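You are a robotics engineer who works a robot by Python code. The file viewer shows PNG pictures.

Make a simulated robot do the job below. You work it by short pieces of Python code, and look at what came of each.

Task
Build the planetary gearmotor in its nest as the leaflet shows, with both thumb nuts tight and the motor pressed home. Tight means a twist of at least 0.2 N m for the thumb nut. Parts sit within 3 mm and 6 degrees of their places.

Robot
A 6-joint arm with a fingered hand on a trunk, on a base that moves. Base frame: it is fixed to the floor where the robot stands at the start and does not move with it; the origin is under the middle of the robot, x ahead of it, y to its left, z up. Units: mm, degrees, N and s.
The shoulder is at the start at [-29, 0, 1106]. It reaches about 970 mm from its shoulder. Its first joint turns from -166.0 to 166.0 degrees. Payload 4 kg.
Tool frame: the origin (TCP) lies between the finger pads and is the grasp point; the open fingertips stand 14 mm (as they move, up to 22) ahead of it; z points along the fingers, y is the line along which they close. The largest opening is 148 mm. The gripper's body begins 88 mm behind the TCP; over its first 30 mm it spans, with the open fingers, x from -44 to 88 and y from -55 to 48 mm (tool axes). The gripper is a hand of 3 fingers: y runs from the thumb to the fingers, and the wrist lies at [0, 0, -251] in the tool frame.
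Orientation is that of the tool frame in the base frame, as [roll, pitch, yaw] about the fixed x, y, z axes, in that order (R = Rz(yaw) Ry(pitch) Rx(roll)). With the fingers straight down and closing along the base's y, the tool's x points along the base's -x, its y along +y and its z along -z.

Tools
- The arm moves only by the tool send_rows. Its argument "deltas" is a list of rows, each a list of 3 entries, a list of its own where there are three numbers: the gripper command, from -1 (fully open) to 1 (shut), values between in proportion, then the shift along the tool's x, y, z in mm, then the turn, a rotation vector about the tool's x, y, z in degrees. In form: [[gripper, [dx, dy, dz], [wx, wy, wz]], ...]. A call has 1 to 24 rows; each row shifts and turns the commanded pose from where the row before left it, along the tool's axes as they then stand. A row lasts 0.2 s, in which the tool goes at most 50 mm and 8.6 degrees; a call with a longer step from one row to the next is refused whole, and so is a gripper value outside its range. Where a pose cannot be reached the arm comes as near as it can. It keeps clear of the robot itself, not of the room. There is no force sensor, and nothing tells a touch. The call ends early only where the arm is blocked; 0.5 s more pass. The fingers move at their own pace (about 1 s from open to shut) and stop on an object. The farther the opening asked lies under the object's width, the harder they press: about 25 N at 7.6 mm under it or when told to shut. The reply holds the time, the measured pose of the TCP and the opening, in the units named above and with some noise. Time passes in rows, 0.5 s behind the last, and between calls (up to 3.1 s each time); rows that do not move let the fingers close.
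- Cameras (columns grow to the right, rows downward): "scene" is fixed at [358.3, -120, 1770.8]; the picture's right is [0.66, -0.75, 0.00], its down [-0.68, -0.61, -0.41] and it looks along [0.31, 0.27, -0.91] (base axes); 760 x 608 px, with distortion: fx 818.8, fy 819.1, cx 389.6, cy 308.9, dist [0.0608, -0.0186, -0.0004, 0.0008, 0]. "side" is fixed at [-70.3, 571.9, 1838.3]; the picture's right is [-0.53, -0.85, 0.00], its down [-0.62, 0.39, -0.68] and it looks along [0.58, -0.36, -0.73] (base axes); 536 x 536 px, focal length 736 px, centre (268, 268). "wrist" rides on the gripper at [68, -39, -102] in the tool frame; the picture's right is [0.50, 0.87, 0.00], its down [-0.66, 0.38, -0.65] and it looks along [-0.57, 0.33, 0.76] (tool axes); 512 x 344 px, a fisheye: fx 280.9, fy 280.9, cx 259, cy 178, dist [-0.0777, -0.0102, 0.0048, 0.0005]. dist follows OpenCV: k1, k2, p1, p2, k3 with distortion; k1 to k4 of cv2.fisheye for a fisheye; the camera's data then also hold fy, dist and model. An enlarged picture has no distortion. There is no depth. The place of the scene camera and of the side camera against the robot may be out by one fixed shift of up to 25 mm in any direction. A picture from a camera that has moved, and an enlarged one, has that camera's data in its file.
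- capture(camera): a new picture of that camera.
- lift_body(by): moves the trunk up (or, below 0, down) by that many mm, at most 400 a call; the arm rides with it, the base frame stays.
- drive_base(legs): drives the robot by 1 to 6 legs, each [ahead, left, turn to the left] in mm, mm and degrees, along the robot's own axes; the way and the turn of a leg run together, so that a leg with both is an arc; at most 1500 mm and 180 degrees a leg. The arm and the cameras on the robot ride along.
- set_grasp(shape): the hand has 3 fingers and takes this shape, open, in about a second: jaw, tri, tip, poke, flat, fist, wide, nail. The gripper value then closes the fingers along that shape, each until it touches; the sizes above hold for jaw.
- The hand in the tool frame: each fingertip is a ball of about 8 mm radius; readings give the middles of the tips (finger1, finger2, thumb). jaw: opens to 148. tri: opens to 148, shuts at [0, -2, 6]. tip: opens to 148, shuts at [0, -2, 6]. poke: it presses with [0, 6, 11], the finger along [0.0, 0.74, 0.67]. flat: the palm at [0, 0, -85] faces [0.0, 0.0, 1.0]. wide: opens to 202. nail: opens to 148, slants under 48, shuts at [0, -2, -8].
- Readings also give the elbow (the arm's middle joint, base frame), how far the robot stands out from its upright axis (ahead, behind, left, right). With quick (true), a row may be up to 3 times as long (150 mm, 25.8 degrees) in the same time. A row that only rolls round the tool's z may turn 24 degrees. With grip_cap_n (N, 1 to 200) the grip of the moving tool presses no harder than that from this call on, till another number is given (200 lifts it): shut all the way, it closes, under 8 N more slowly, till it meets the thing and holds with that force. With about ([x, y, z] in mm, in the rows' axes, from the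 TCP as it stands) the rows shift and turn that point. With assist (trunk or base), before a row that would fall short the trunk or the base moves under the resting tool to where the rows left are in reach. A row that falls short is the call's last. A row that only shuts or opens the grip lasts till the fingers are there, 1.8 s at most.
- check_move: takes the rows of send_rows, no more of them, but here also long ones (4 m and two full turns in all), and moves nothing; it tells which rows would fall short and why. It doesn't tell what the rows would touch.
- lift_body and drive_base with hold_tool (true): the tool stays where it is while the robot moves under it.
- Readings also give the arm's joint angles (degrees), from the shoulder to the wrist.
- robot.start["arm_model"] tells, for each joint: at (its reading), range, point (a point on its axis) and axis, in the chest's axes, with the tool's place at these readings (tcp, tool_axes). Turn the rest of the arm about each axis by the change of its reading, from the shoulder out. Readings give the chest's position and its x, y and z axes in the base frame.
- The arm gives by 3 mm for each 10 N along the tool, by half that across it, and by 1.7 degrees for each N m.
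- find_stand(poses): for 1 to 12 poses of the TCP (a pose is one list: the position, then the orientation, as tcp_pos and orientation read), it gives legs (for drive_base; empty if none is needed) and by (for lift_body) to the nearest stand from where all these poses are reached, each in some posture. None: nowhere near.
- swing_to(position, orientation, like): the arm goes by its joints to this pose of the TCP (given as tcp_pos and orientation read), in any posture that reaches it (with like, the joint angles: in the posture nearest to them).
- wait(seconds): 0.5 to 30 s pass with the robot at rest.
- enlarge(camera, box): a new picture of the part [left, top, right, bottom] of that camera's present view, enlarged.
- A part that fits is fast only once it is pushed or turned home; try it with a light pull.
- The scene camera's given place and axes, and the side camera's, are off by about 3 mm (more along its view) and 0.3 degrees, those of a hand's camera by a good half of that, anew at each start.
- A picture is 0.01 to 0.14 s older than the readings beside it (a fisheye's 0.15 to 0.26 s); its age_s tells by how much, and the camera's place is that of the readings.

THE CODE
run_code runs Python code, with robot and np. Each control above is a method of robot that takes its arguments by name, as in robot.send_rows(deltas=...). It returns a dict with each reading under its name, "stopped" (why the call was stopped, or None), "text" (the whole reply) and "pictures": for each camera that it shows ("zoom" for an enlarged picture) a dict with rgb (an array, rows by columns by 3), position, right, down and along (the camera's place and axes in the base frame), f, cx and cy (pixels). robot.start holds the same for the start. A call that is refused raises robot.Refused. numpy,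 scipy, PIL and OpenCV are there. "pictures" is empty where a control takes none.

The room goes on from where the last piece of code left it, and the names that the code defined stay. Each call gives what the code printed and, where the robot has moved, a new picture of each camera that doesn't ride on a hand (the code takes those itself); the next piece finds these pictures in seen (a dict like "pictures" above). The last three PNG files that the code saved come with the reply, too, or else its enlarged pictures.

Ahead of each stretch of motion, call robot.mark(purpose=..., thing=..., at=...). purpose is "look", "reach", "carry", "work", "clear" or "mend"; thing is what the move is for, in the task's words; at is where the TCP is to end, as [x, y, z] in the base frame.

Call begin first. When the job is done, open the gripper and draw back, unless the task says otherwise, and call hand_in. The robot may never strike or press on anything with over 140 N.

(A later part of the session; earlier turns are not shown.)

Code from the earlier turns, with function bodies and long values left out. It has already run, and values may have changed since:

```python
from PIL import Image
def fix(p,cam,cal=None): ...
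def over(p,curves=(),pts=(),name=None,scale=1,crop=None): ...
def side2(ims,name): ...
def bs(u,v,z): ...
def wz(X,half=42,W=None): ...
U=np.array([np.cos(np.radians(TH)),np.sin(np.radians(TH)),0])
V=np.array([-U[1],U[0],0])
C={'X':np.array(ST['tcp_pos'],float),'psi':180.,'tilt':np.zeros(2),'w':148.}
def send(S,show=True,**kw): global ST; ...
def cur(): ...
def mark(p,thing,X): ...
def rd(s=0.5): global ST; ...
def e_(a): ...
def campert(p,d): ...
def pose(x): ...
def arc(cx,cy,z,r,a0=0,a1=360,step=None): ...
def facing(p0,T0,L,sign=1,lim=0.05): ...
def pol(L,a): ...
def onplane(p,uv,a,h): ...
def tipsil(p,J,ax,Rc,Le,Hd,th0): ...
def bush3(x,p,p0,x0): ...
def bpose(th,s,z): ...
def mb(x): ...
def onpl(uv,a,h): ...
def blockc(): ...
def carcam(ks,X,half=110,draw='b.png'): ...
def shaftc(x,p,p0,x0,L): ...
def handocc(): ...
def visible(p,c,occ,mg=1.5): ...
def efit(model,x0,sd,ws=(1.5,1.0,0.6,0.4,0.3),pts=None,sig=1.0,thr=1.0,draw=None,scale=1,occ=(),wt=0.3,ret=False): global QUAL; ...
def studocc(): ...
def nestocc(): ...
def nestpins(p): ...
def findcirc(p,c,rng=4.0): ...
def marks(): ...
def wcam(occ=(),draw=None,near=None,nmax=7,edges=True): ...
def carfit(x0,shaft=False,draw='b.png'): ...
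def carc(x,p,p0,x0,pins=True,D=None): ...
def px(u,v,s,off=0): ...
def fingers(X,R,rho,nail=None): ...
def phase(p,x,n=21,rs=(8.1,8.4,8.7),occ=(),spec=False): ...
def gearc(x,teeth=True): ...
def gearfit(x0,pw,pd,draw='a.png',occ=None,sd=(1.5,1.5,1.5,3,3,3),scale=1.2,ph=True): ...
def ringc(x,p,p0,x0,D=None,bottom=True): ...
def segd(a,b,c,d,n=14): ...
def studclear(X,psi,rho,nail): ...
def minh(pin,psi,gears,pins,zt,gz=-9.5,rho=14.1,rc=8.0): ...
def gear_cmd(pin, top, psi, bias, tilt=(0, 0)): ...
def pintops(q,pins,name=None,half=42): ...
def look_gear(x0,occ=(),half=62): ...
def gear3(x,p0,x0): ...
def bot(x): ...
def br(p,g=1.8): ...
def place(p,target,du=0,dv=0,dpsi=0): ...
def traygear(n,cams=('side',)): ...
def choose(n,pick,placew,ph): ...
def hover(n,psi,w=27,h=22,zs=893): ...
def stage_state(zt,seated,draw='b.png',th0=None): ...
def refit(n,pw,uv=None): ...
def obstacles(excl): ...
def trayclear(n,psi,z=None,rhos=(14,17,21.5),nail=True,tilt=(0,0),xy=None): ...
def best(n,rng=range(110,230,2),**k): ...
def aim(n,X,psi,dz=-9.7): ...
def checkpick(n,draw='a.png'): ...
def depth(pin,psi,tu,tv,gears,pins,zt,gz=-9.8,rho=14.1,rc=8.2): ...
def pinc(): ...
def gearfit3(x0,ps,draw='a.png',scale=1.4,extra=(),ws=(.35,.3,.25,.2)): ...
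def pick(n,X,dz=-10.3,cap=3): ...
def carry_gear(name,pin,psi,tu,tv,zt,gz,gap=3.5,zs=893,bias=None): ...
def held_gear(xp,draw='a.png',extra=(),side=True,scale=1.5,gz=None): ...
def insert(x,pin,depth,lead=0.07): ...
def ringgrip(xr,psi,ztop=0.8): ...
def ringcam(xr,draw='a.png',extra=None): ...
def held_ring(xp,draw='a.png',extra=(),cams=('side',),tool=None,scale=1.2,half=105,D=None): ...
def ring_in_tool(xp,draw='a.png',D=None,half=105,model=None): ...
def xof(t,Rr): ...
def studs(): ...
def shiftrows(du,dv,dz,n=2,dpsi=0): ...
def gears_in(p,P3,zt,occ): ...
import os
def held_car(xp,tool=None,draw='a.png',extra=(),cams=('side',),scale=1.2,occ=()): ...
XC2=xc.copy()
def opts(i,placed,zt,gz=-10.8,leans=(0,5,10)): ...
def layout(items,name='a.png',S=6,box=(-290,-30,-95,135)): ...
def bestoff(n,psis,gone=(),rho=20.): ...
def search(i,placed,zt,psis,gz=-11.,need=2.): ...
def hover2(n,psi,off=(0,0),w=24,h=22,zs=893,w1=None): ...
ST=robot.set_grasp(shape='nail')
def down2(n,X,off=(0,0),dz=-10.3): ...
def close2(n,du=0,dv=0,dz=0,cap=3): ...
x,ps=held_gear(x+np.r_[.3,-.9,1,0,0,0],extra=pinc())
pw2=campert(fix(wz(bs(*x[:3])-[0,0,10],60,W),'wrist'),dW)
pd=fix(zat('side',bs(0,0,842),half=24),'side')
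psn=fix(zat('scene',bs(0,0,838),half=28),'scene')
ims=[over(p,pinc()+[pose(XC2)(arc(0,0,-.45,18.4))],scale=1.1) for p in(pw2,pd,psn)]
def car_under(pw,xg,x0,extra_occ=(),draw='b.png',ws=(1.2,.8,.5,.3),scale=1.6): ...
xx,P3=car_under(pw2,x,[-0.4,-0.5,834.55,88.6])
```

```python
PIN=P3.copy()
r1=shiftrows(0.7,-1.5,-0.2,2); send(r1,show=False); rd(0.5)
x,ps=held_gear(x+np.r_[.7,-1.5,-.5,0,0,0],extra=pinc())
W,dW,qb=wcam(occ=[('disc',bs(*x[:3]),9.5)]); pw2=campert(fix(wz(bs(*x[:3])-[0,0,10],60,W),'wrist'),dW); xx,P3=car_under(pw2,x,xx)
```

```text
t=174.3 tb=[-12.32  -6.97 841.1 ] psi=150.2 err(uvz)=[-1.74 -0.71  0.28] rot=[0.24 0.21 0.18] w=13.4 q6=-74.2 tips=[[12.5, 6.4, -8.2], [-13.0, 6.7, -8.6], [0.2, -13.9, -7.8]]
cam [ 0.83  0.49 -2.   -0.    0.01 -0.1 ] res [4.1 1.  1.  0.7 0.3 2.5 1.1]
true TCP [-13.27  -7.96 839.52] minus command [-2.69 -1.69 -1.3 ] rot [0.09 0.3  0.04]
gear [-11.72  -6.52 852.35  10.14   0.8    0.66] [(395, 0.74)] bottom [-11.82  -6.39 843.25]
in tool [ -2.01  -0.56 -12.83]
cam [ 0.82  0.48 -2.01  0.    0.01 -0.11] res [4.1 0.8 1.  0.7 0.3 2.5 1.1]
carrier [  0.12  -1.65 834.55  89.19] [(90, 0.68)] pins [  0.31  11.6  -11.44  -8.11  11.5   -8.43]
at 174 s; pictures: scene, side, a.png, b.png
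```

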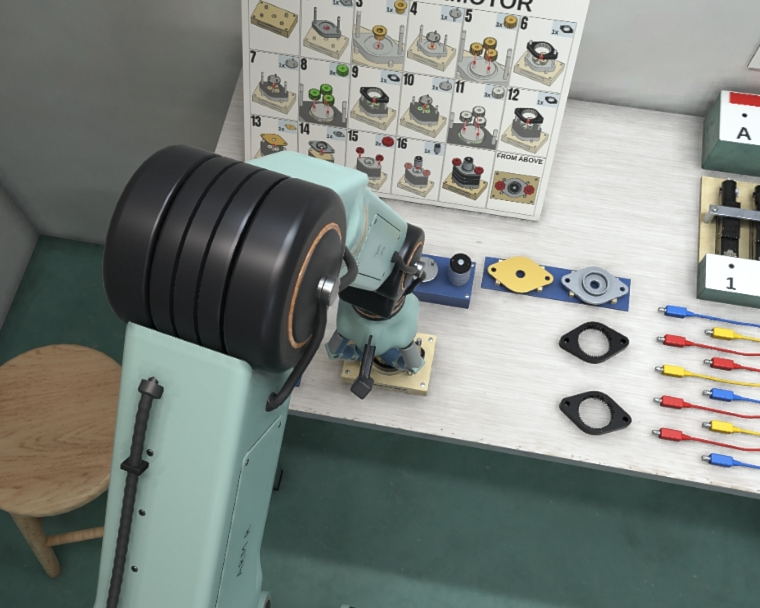

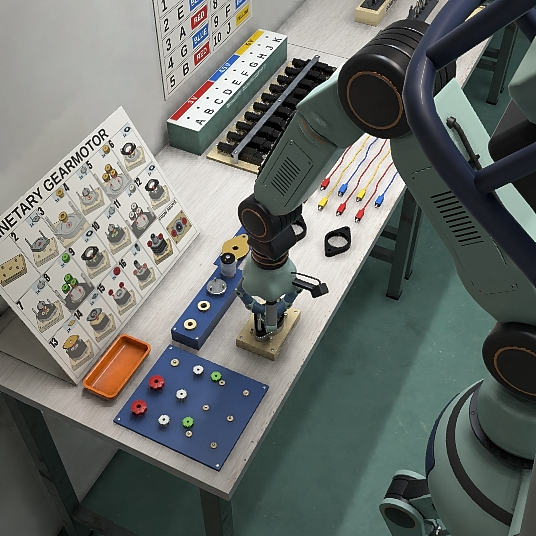

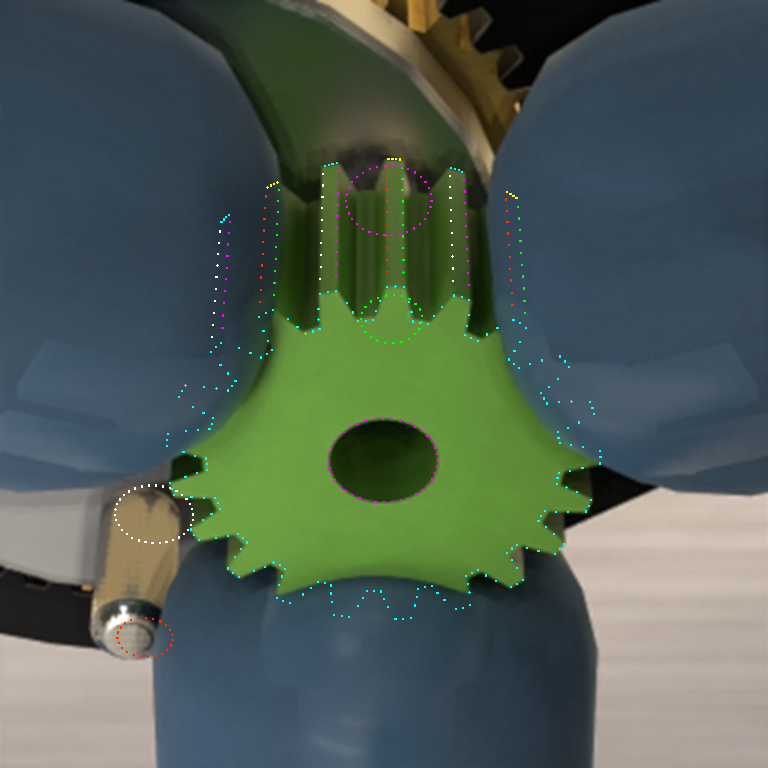

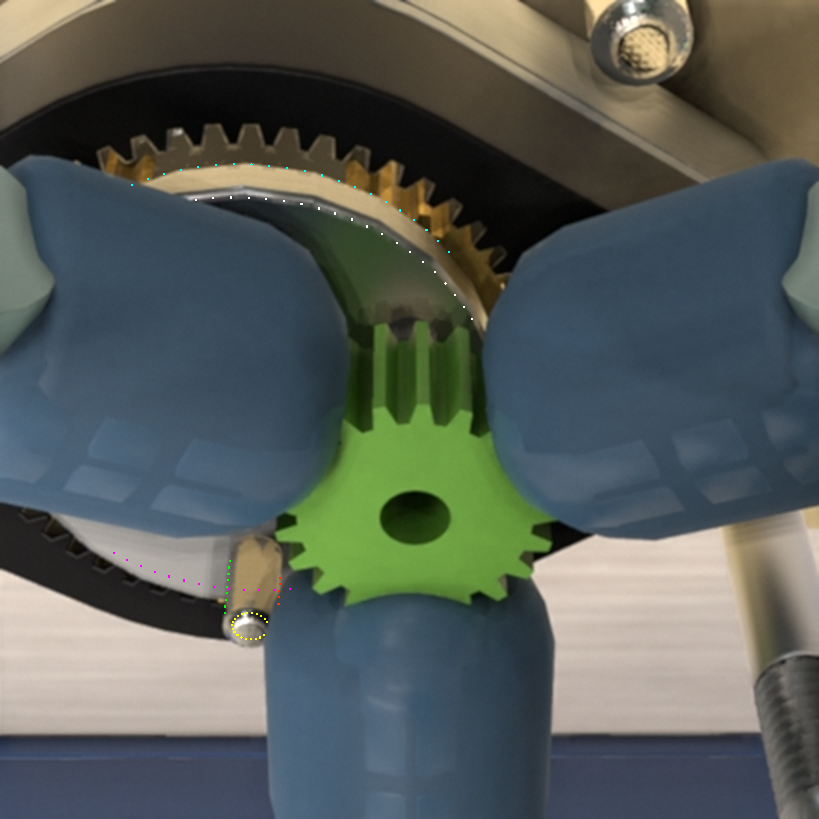

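```python
PIN=P3.copy()
s=cur(); a=s.copy(); a[2]+=2.0; b=a.copy(); b[2]+=0.6; b[:3]+=0.3*U-1.3*V
send([a,a+np.r_[0,0,.6,0,0,0,0],b],show=False); rd(0.5)
def look_gear(xp,xx,extra_occ=(),gz=None):
    x,ps=held_gear(xp,extra=pinc(),gz=gz)
    W,dW,qb=wcam(occ=[('disc',bs(*x[:3]),9.5)]); pw2=campert(fix(wz(bs(*x[:3])-[0,0,10],60,W),'wrist'),dW); xx,P3=car_under(pw2,x,xx,extra_occ); return x,xx,P3
x,xx,P3=look_gear(x+np.r_[.3,-1.3,1.5,0,0,0],xx)
```

```text
t=175.7 tb=[-10.72  -8.18 843.2 ] psi=150.2 err(uvz)=[-0.44 -0.62 -0.22] rot=[0.24 0.21 0.18] w=13.5 q6=-74.5 tips=[[12.3, 7.0, -9.0], [-13.0, 6.7, -8.6], [0.2, -13.9, -7.8]]
cam [-0.03  0.4  -3.14  0.11 -0.03 -0.08] res [3.6 0.9 1.5 1.3 1.6 1.4 0.5]
true TCP [-11.54  -8.82 841.92] minus command [-1.26 -1.25 -1.51] rot [0.12 0.33 0.04]
gear [ -9.77  -7.37 854.09  11.59   0.59   1.97] [(395, 0.77)] bottom [-10.08  -7.28 844.99]
in tool [ -2.12  -0.74 -12.17]
cam [-0.03  0.4  -3.14  0.11 -0.03 -0.08] res [3.6 0.9 1.5 1.3 1.6 1.4 0.5]
carrier [  0.24  -1.18 834.55  88.28] [(75, 0.8)] pins [  0.64  12.06 -11.43  -7.46  11.51  -8.15]
at 176 s; pictures: scene, side, a.png, b.png
```

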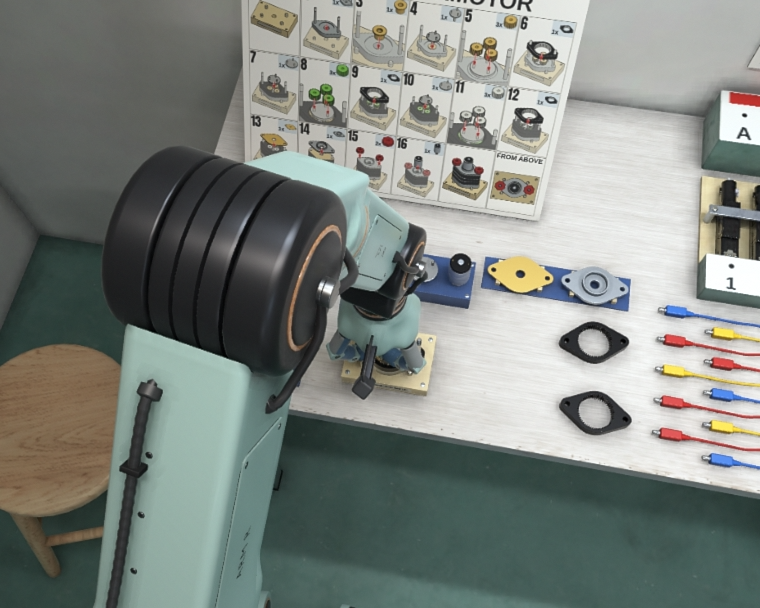

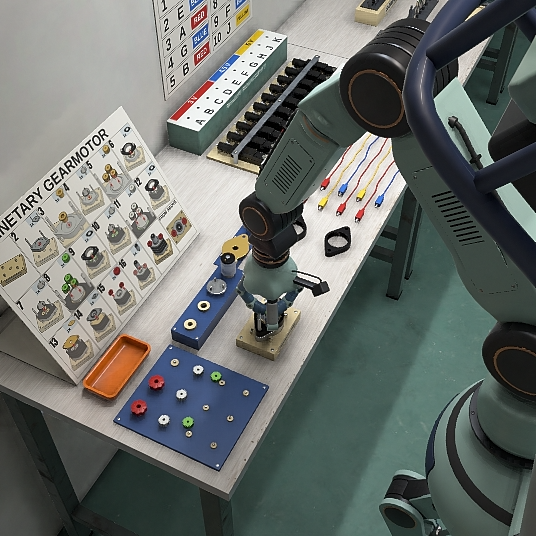

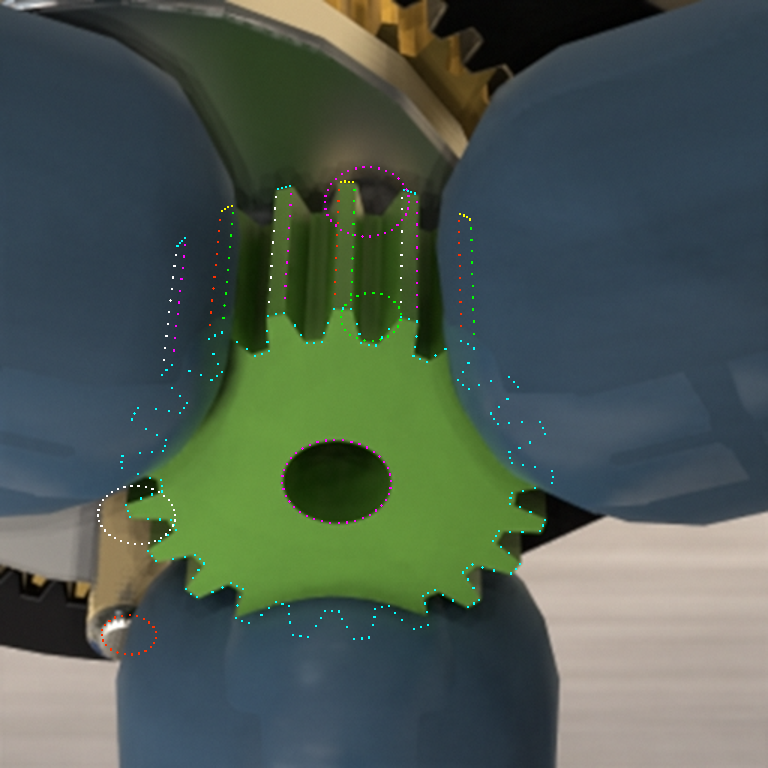

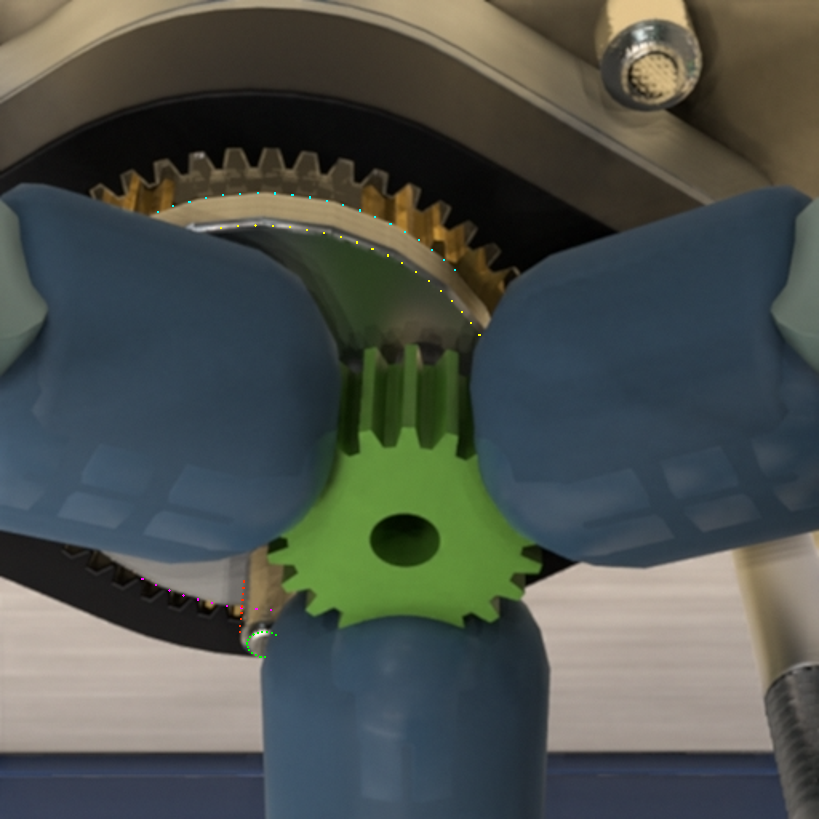

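```python
PIN=P3.copy()
r1=shiftrows(-1.1,-0.1,-0.5,1); send(r1,show=False); rd(0.5); print(ST['joint angles'])
x,xx,P3=look_gear(x+np.r_[-1.1,-.1,-.5,0,0,0],xx)
```

```text
t=176.7 tb=[-10.82  -8.93 842.6 ] psi=150.2 err(uvz)=[ 0.56 -1.27 -0.32] rot=[0.24 0.21 0.18] w=13.5 q6=-74.4 tips=[[12.3, 7.0, -9.0], [-13.0, 6.7, -8.6], [0.2, -13.9, -7.8]]
[11.3, 26.6, 0.0, 120.2, 4.7, 24.7, -74.4]
cam [ 0.65  1.66 -1.14  0.01 -0.   -0.18] res [3.9 0.8 1.1 0.6 0.3 2.6 1.2]
true TCP [-12.51  -9.   840.89] minus command [-1.13 -1.34 -2.04] rot [0.09 0.33 0.04]
gear [-10.78  -7.71 853.29  11.68   0.58   2.16] [(395, 0.75)] bottom [-11.12  -7.61 844.2 ]
in tool [ -1.97  -0.78 -12.41]
cam [ 0.65  1.66 -1.14  0.01 -0.   -0.18] res [3.9 0.8 1.1 0.6 0.3 2.6 1.2]
carrier [  0.26  -1.2  834.54  88.39] [(84, 0.79)] pins [  0.63  12.05 -11.4   -7.5   11.55  -8.14]
at 177 s; pictures: scene, side, a.png, b.png
```

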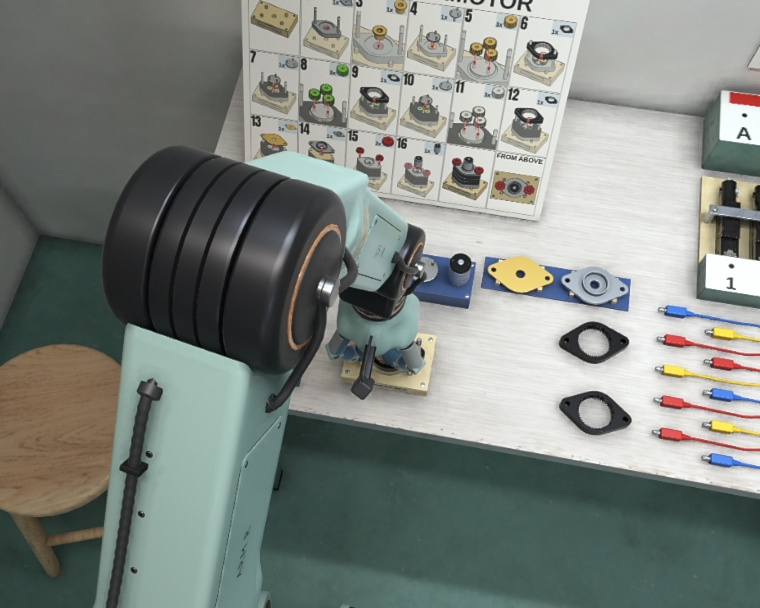

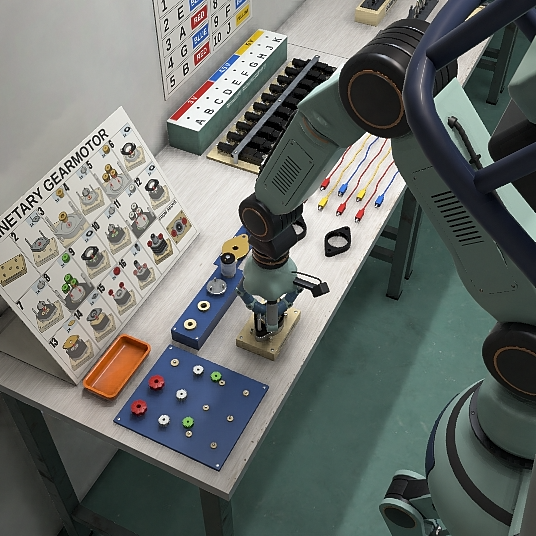

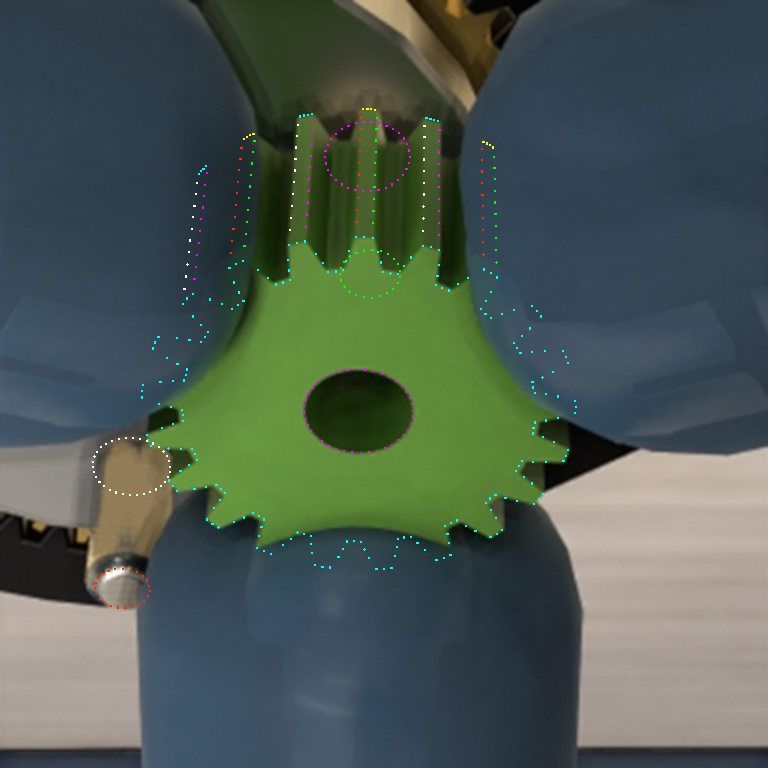

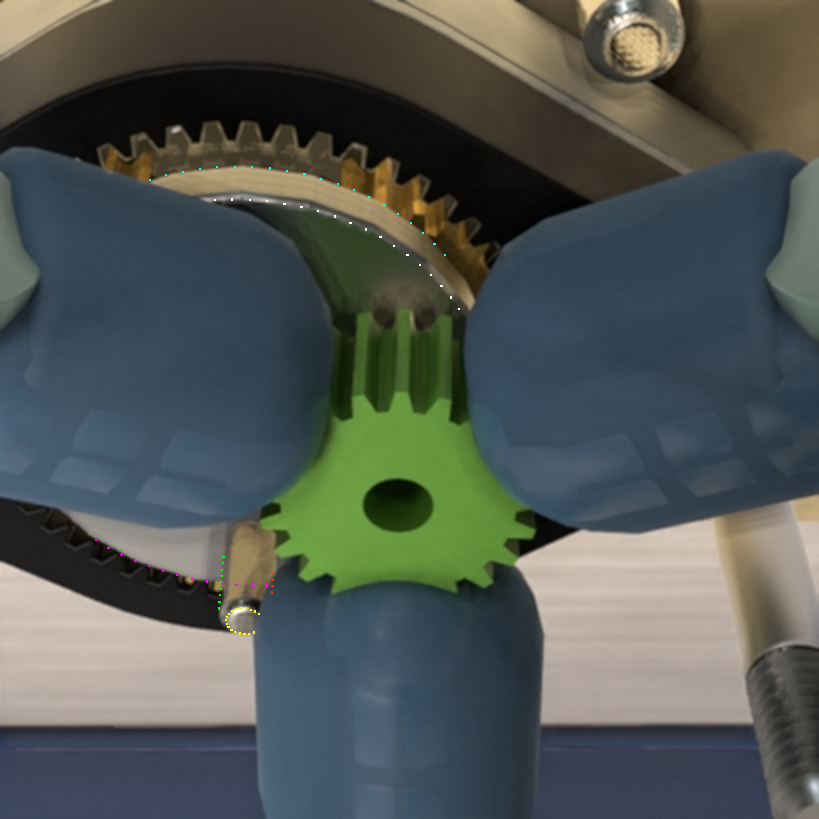

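```python
PIN=P3.copy()
mark('carry','green planet gear',C['X']+[0,0,-4.5])
s=cur(); send([s+np.r_[-0.15*U+[0,0,-d],0,0,0,0] for d in(0.9,1.9,3.2,4.6)],show=False); rd(0.5); print(ST['joint angles'])
x,xx,P3=look_gear(x+np.r_[0,0,-4,0,0,0],xx)
```

```text
t=178.2 tb=[-12.42  -8.67 838.2 ] psi=150.2 err(uvz)=[-0.89 -1.01 -0.12] rot=[0.24 0.21 0.18] w=13.4 q6=-74.3 tips=[[12.3, 7.0, -9.0], [-13.0, 6.7, -8.6], [0.2, -13.9, -7.8]]
[11.2, 27.1, 0.0, 120.3, 4.7, 24.1, -74.3]
cam [ 1.33  0.5  -1.44  0.11  0.08 -0.16] res [3.9 0.6 1.1 0.8 0.4 1.3 2.7]
true TCP [-13.54  -9.37 837.1 ] minus command [-2.01 -1.7  -1.22] rot [0.1  0.29 0.03]
gear [-11.84  -7.98 849.37  11.24   1.14   1.2 ] [(395, 0.75)] bottom [-12.03  -7.8  840.28]
in tool [ -2.04  -0.71 -12.28]
cam [ 1.33  0.5  -1.44  0.11  0.08 -0.16] res [3.9 0.6 1.1 0.8 0.4 1.3 2.7]
carrier [ -0.18  -1.46 834.54  88.72] [(73, 0.89)] pins [  0.11  11.79 -11.8   -7.83  11.14  -8.34]
at 178 s; pictures: scene, side, a.png, b.png
```

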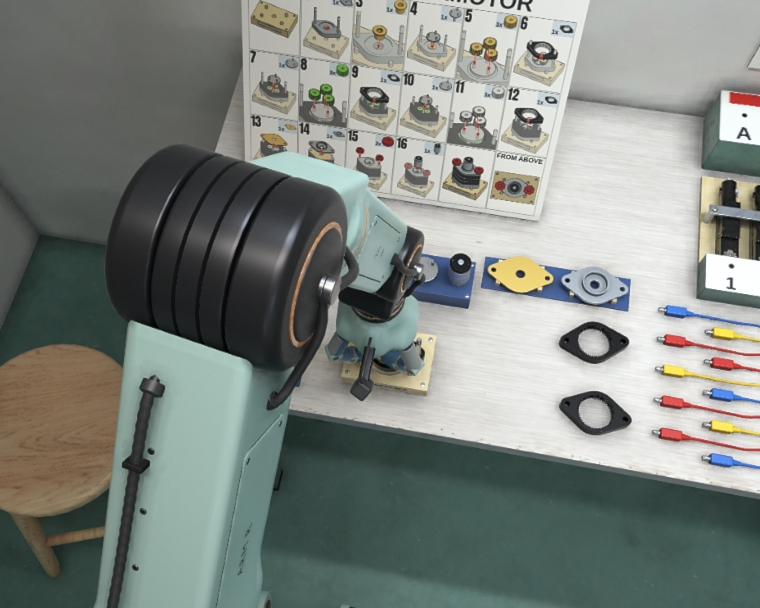

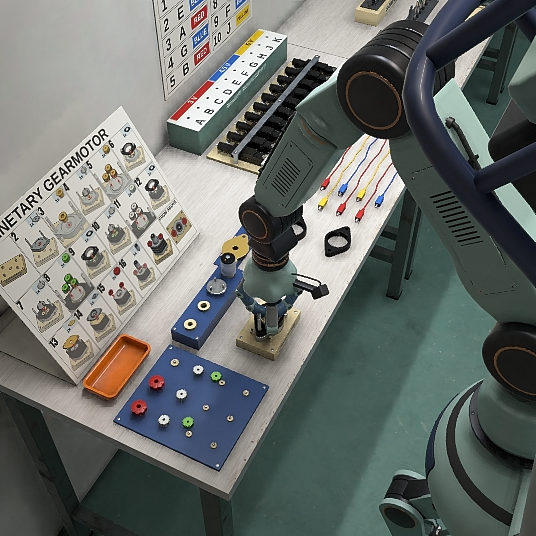

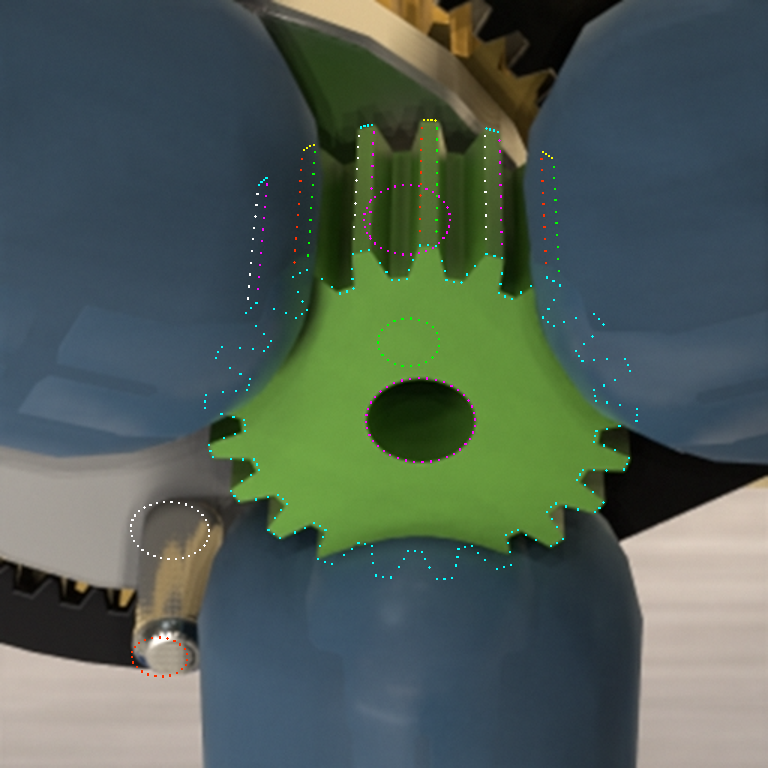

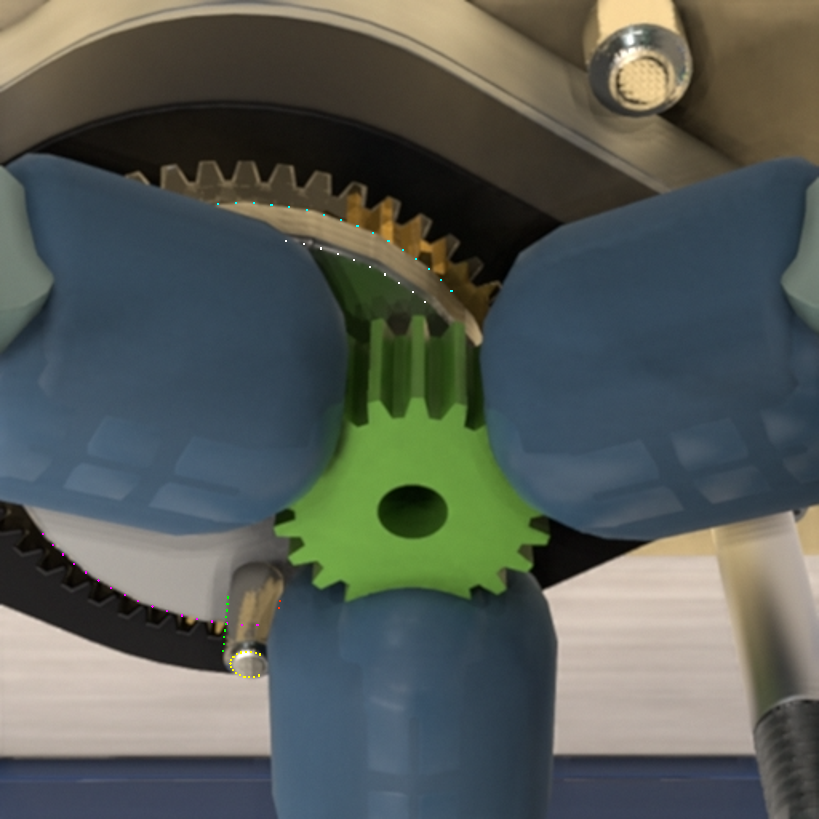

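```python
send(shiftrows(0.5,1.8,-0.5,2),show=False)
def release(thing,w2=24):
    mark('clear',thing,C['X']+[0,0,50]); s=cur(); rows=[]
    for w_,dz in((20,0),(20,0.3),(w2-1,2.8),(w2,9)):
        t=s.copy(); t[6]=w_; t[2]+=dz; rows.append(t)
    send(rows,show=False)
release('green planet gear')
X=hover2('g3',123,(2,-1))
PIN=P3+[0.4,1.8,0]; PIN=stage_state(843.55,[1])
```

```text
t=183.2 tb=[-133.35   32.01  809.7 ] psi=123.1 err(uvz)=[-1.11 -1.66 -0.09] rot=[-0.17 -0.11  0.08] w=23.5 q6=-24.9 tips=[[17.2, 9.9, -7.6], [-17.3, 10.1, -8.2], [0.0, -19.7, -7.9]]
cam [ 2.02  0.67 -1.66 -0.01 -0.09 -0.24] res [2.2 0.6 0.6 0.5 0.3 1.2 0.4]
true TCP [-134.9    32.38  808.34] minus command [-2.67 -1.29 -1.44] rot [-0.12 -0.24 -0.08]
g3 [-135.86   33.26  796.33   11.32] [(239, 0.75)] moved [-0.12  0.09]
pins [  0.92  13.12 -11.48  -6.2   11.5   -7.18] centre [ 0.31 -0.09] r [13.22 13.28 13.25] theta 87.5 phases [(1, np.float64(10.2), 0.75)] mesh phase 16.5
at 183 s; pictures: scene, side, a.png, b.png
```

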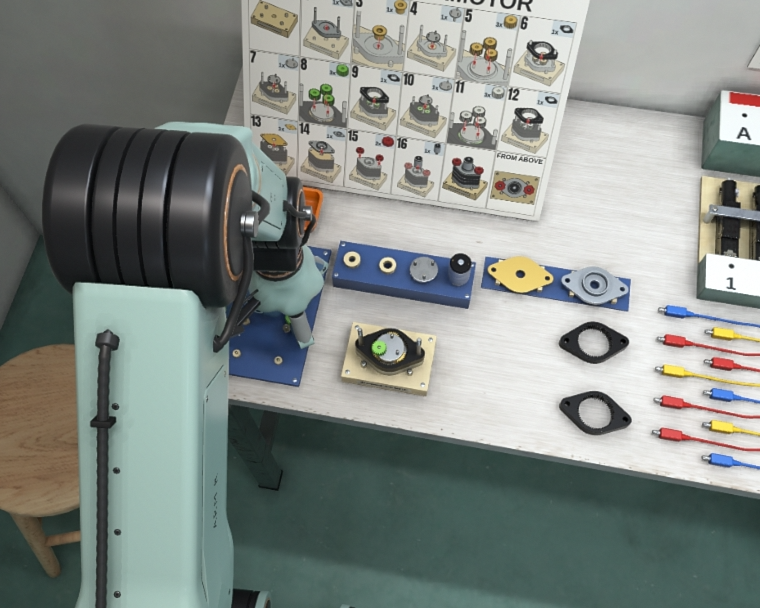

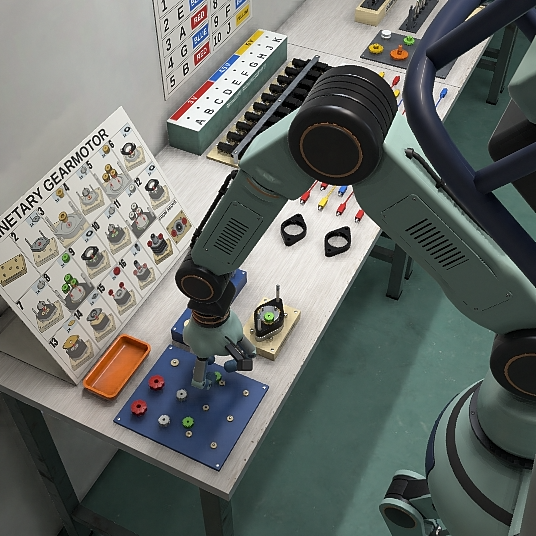

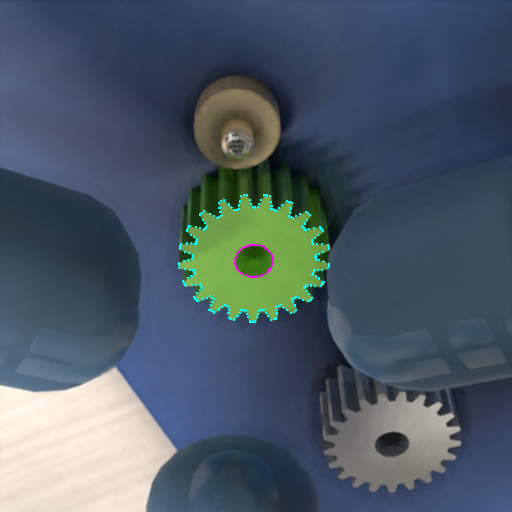

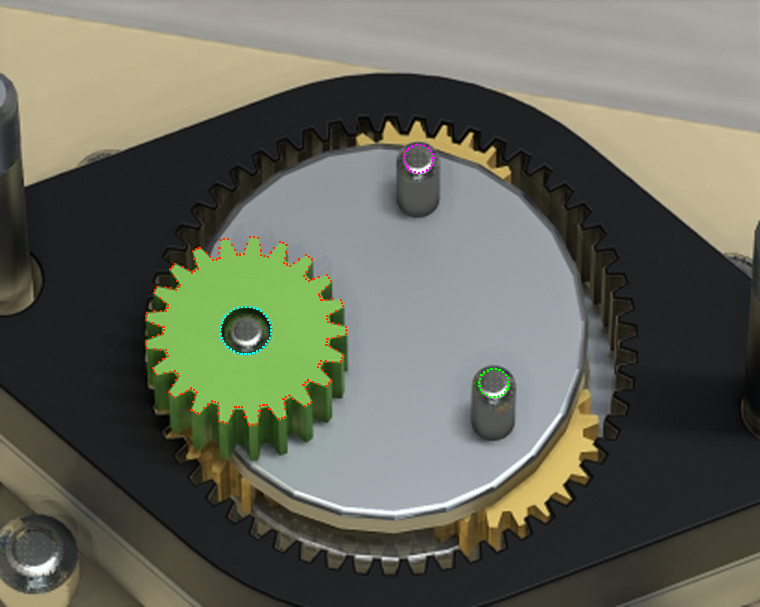

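```python
XC2=np.r_[PIN[:,:2].mean(0),834.55,87.5]
X=down2('g3',X,(1.3,-0.4),dz=-9.9)
```

```text
t=184.8 tb=[-133.44   33.    787.8 ] psi=123.1 err(uvz)=[-0.31 -1.41 -0.07] rot=[-0.17 -0.11  0.08] w=23.5 q6=-24.8 tips=[[17.2, 9.9, -7.6], [-17.3, 10.1, -8.2], [0.0, -19.7, -7.9]]
cam [ 2.02  1.29 -1.29  0.03 -0.   -0.04] res [5.8 1.2 1.  0.2 0.8 1.3 0.3]
true TCP [-135.07   33.47  787.38] minus command [-1.94 -0.95 -0.49] rot [-0.11 -0.18 -0.02]
g3 [-135.77   33.14  796.38   11.34] [(249, 0.76)] moved [ 0.09 -0.12]
gear in tool [ 0.76  0.1  -9.  ] offset [1.94 0.06]
at 185 s; pictures: scene, side, a.png, b.png
```

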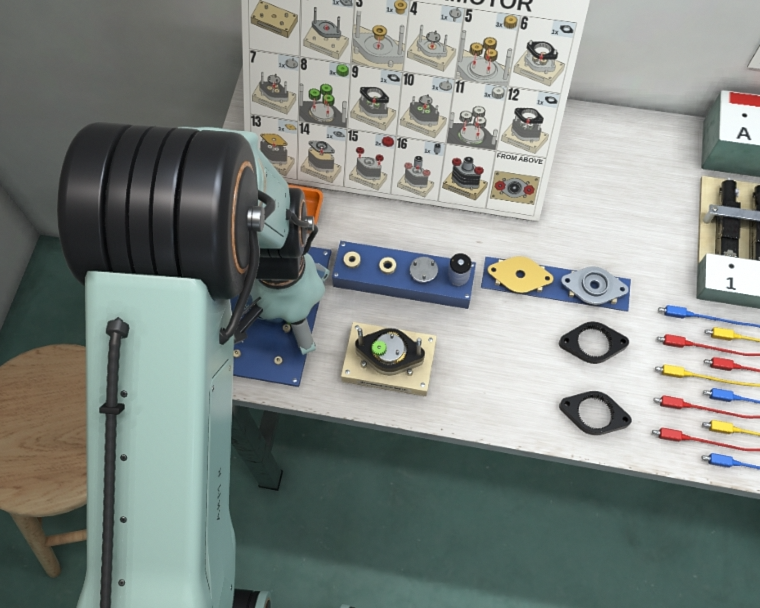

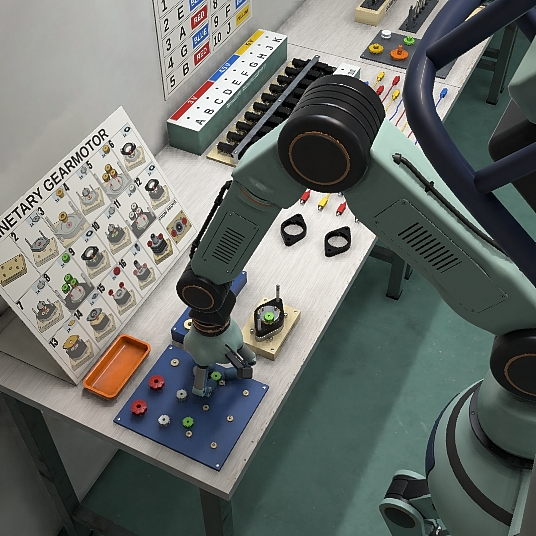

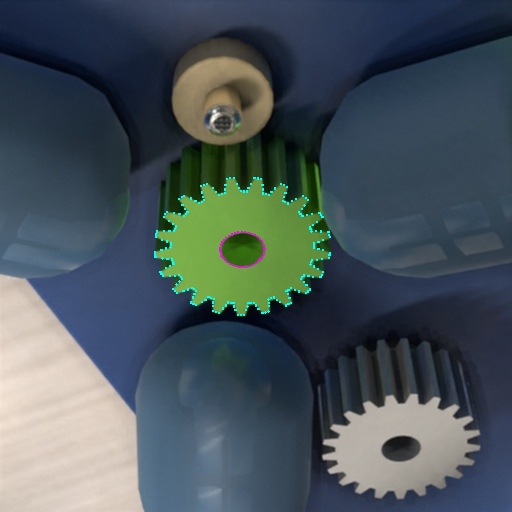

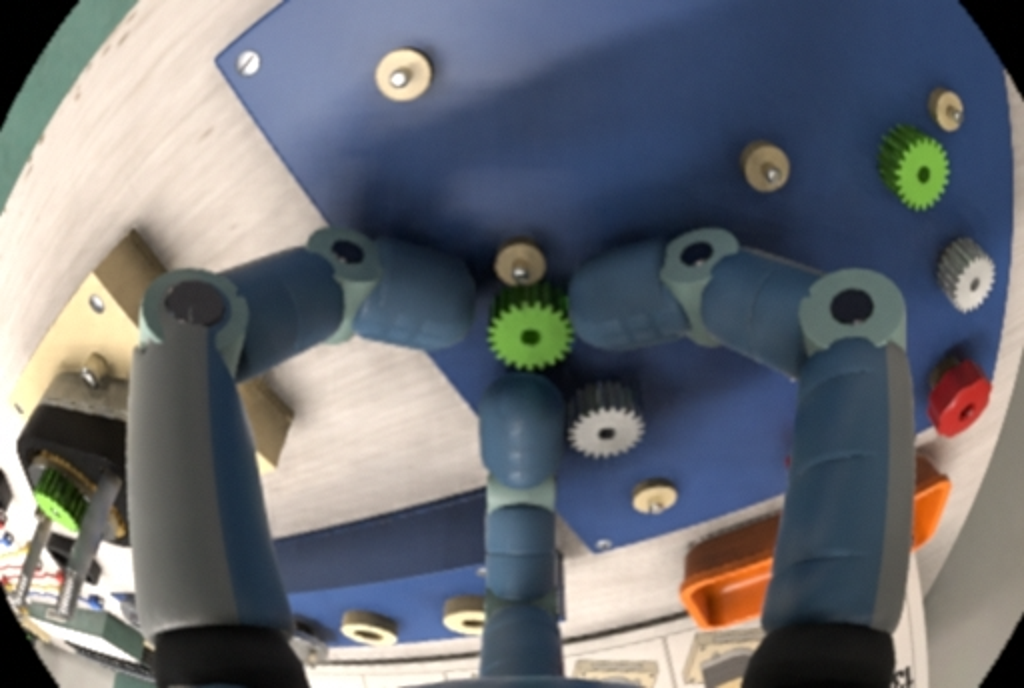

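```python
x=close2('g3',-0.6,0.2,-1.1)
```

```text
t=186.3 tb=[-134.97   32.99  786.5 ] psi=123.1 err(uvz)=[-1.24 -1.62 -0.27] rot=[-0.17 -0.11  0.08] w=13.9 q6=-24.6 tips=[[12.9, 7.5, -8.7], [-12.9, 6.2, -7.1], [-0.5, -14.0, -9.3]]
cam [ 1.52  1.6  -1.23 -0.01 -0.04 -0.1 ] res [4.4 0.8 0.8 0.3 0.6 1.6 0.2]
true TCP [-136.13   33.58  785.22] minus command [-2.4  -1.03 -1.55] rot [-0.14 -0.18 -0.03]
gear [-134.13   33.89  797.28   12.47   -2.08    1.6 ] [(395, 0.76), (301, 0.61)] bottom [-134.38   33.56  788.19]
in tool [ -1.86  -0.88 -12.06]
at 186 s; pictures: scene, side, b.png
```

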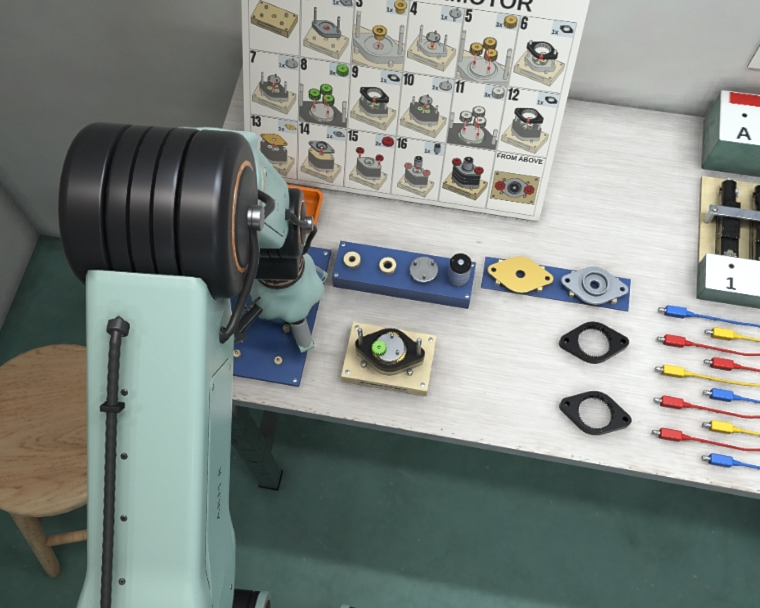

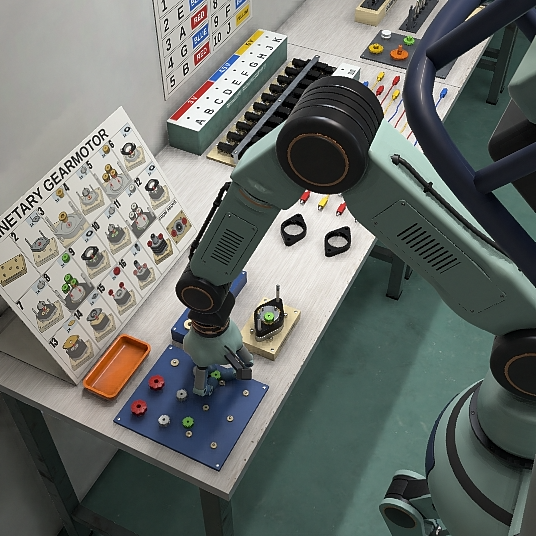

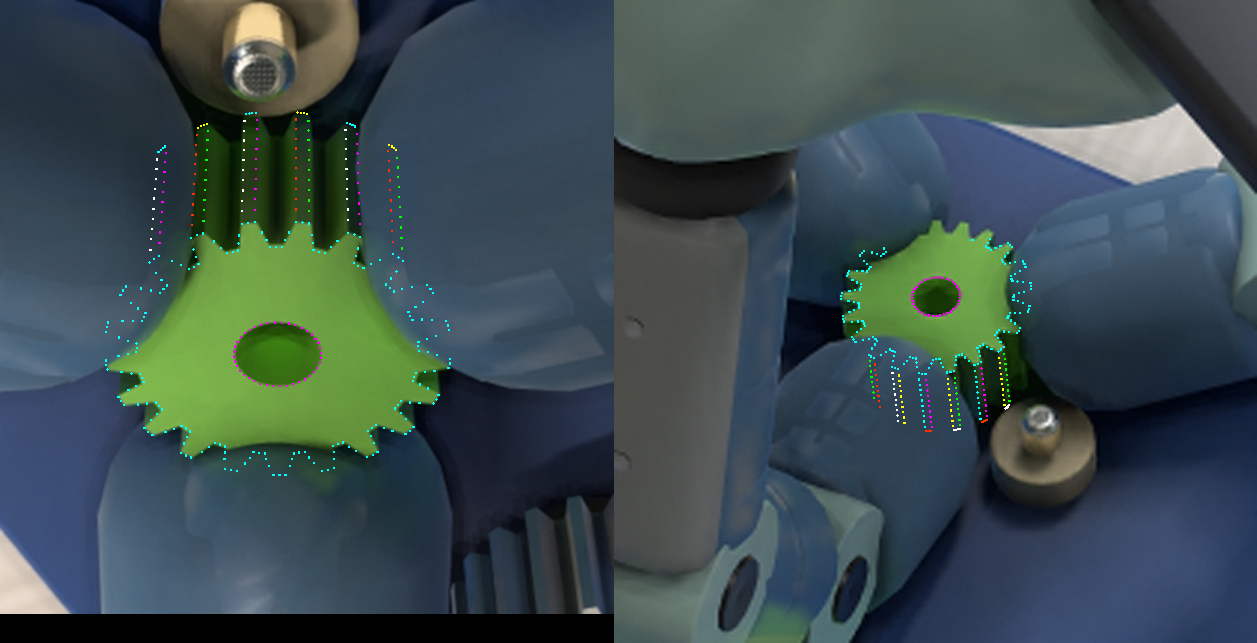

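```python
print(search(2,[1],843.55,(155,158,161,164),gz=-12.))
for psi,tu,tv in((158,0,9),(160,3,6),(162,3,6),(162,0,6),(164,0,6)): print(psi,tu,tv,depth(PIN[2],psi,tu,tv,[PIN[1]],[PIN[0]],843.55,-12.))
```

```text
[(1.05, 161.0, 6.0, 6.0, 2.75, 2.1), (0.84, 161.0, 9.0, 6.0, 3.0, 2.3), (0.84, 161.0, 6.0, 9.0, 3.25, 2.0), (0.6, 164.0, 12.0, 0.0, 3.0, 1.9), (0.6, 164.0, 9.0, 3.0, 2.5, 1.5), (0.6, 158.0, 3.0, 9.0, 2.5, 2.8)]
158 0 9 (np.float64(2.0), np.float64(2.6))
160 3 6 (np.float64(1.75), np.float64(2.2))
162 3 6 (np.float64(1.25), np.float64(1.5))
162 0 6 (np.float64(0.25), np.float64(1.3))
164 0 6 (np.float64(-0.25), np.float64(0.5))
at 186 s; pictures: none, as the robot has not moved
```

```python
def gocc(idx): return [('disc',bs(*PIN[i][:3])-[0,0,d],8.8,.5) for i in idx for d in(0,4,8)]
B150=-1.4*U-2.0*V+np.array([0,0,-1.2])
x,ps=carry_gear('green planet gear',PIN[2],161,6,6,843.55,-12.05,gap=2.8,bias=B150); print(PIN[2])
W,dW,qb=wcam(occ=[('disc',bs(*x[:3]),9.5)]); pw2=campert(fix(wz(bs(*x[:3])-[0,0,10],70,W),'wrist'),dW); xx,P3=car_under(pw2,x,XC2,gocc([1]))
```

```text
t=189.9 tb=[  9.93  -5.38 844.6 ] psi=161.4 err(uvz)=[-1.21  0.38 -0.09] rot=[0.05 0.16 0.13] w=13.9 q6=-114.5 tips=[[12.4, 6.7, -8.0], [-13.2, 6.8, -9.3], [0.2, -14.9, -7.2]]
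cam [ 1.29 -0.23 -0.76  0.13  0.15 -0.15] res [ 0.5  3.7  0.5  1.  24.7 17.8  1. ]
true TCP [  8.7   -6.44 843.45] minus command [-2.44 -0.69 -1.25] rot [-0.18  0.22 -0.06]
gear [ 11.63  -6.54 855.39  -1.46   8.39   7.96] [(395, 0.78), (325, 0.61)] bottom [ 10.37  -5.22 846.48]
in tool [ -1.6   -1.17 -12.14]
[ 11.5   -7.18 843.55]
cam [ 1.25 -0.22 -0.75  0.12  0.14 -0.14] res [ 0.5  3.8  0.6  0.9 24.8 17.8  1.3]
carrier [  0.31  -0.59 834.55  87.71] [(52, 0.96)] pins [  0.84  12.65 -11.42  -6.75  11.51  -7.67]
at 190 s; pictures: scene, side, a.png, b.png
```

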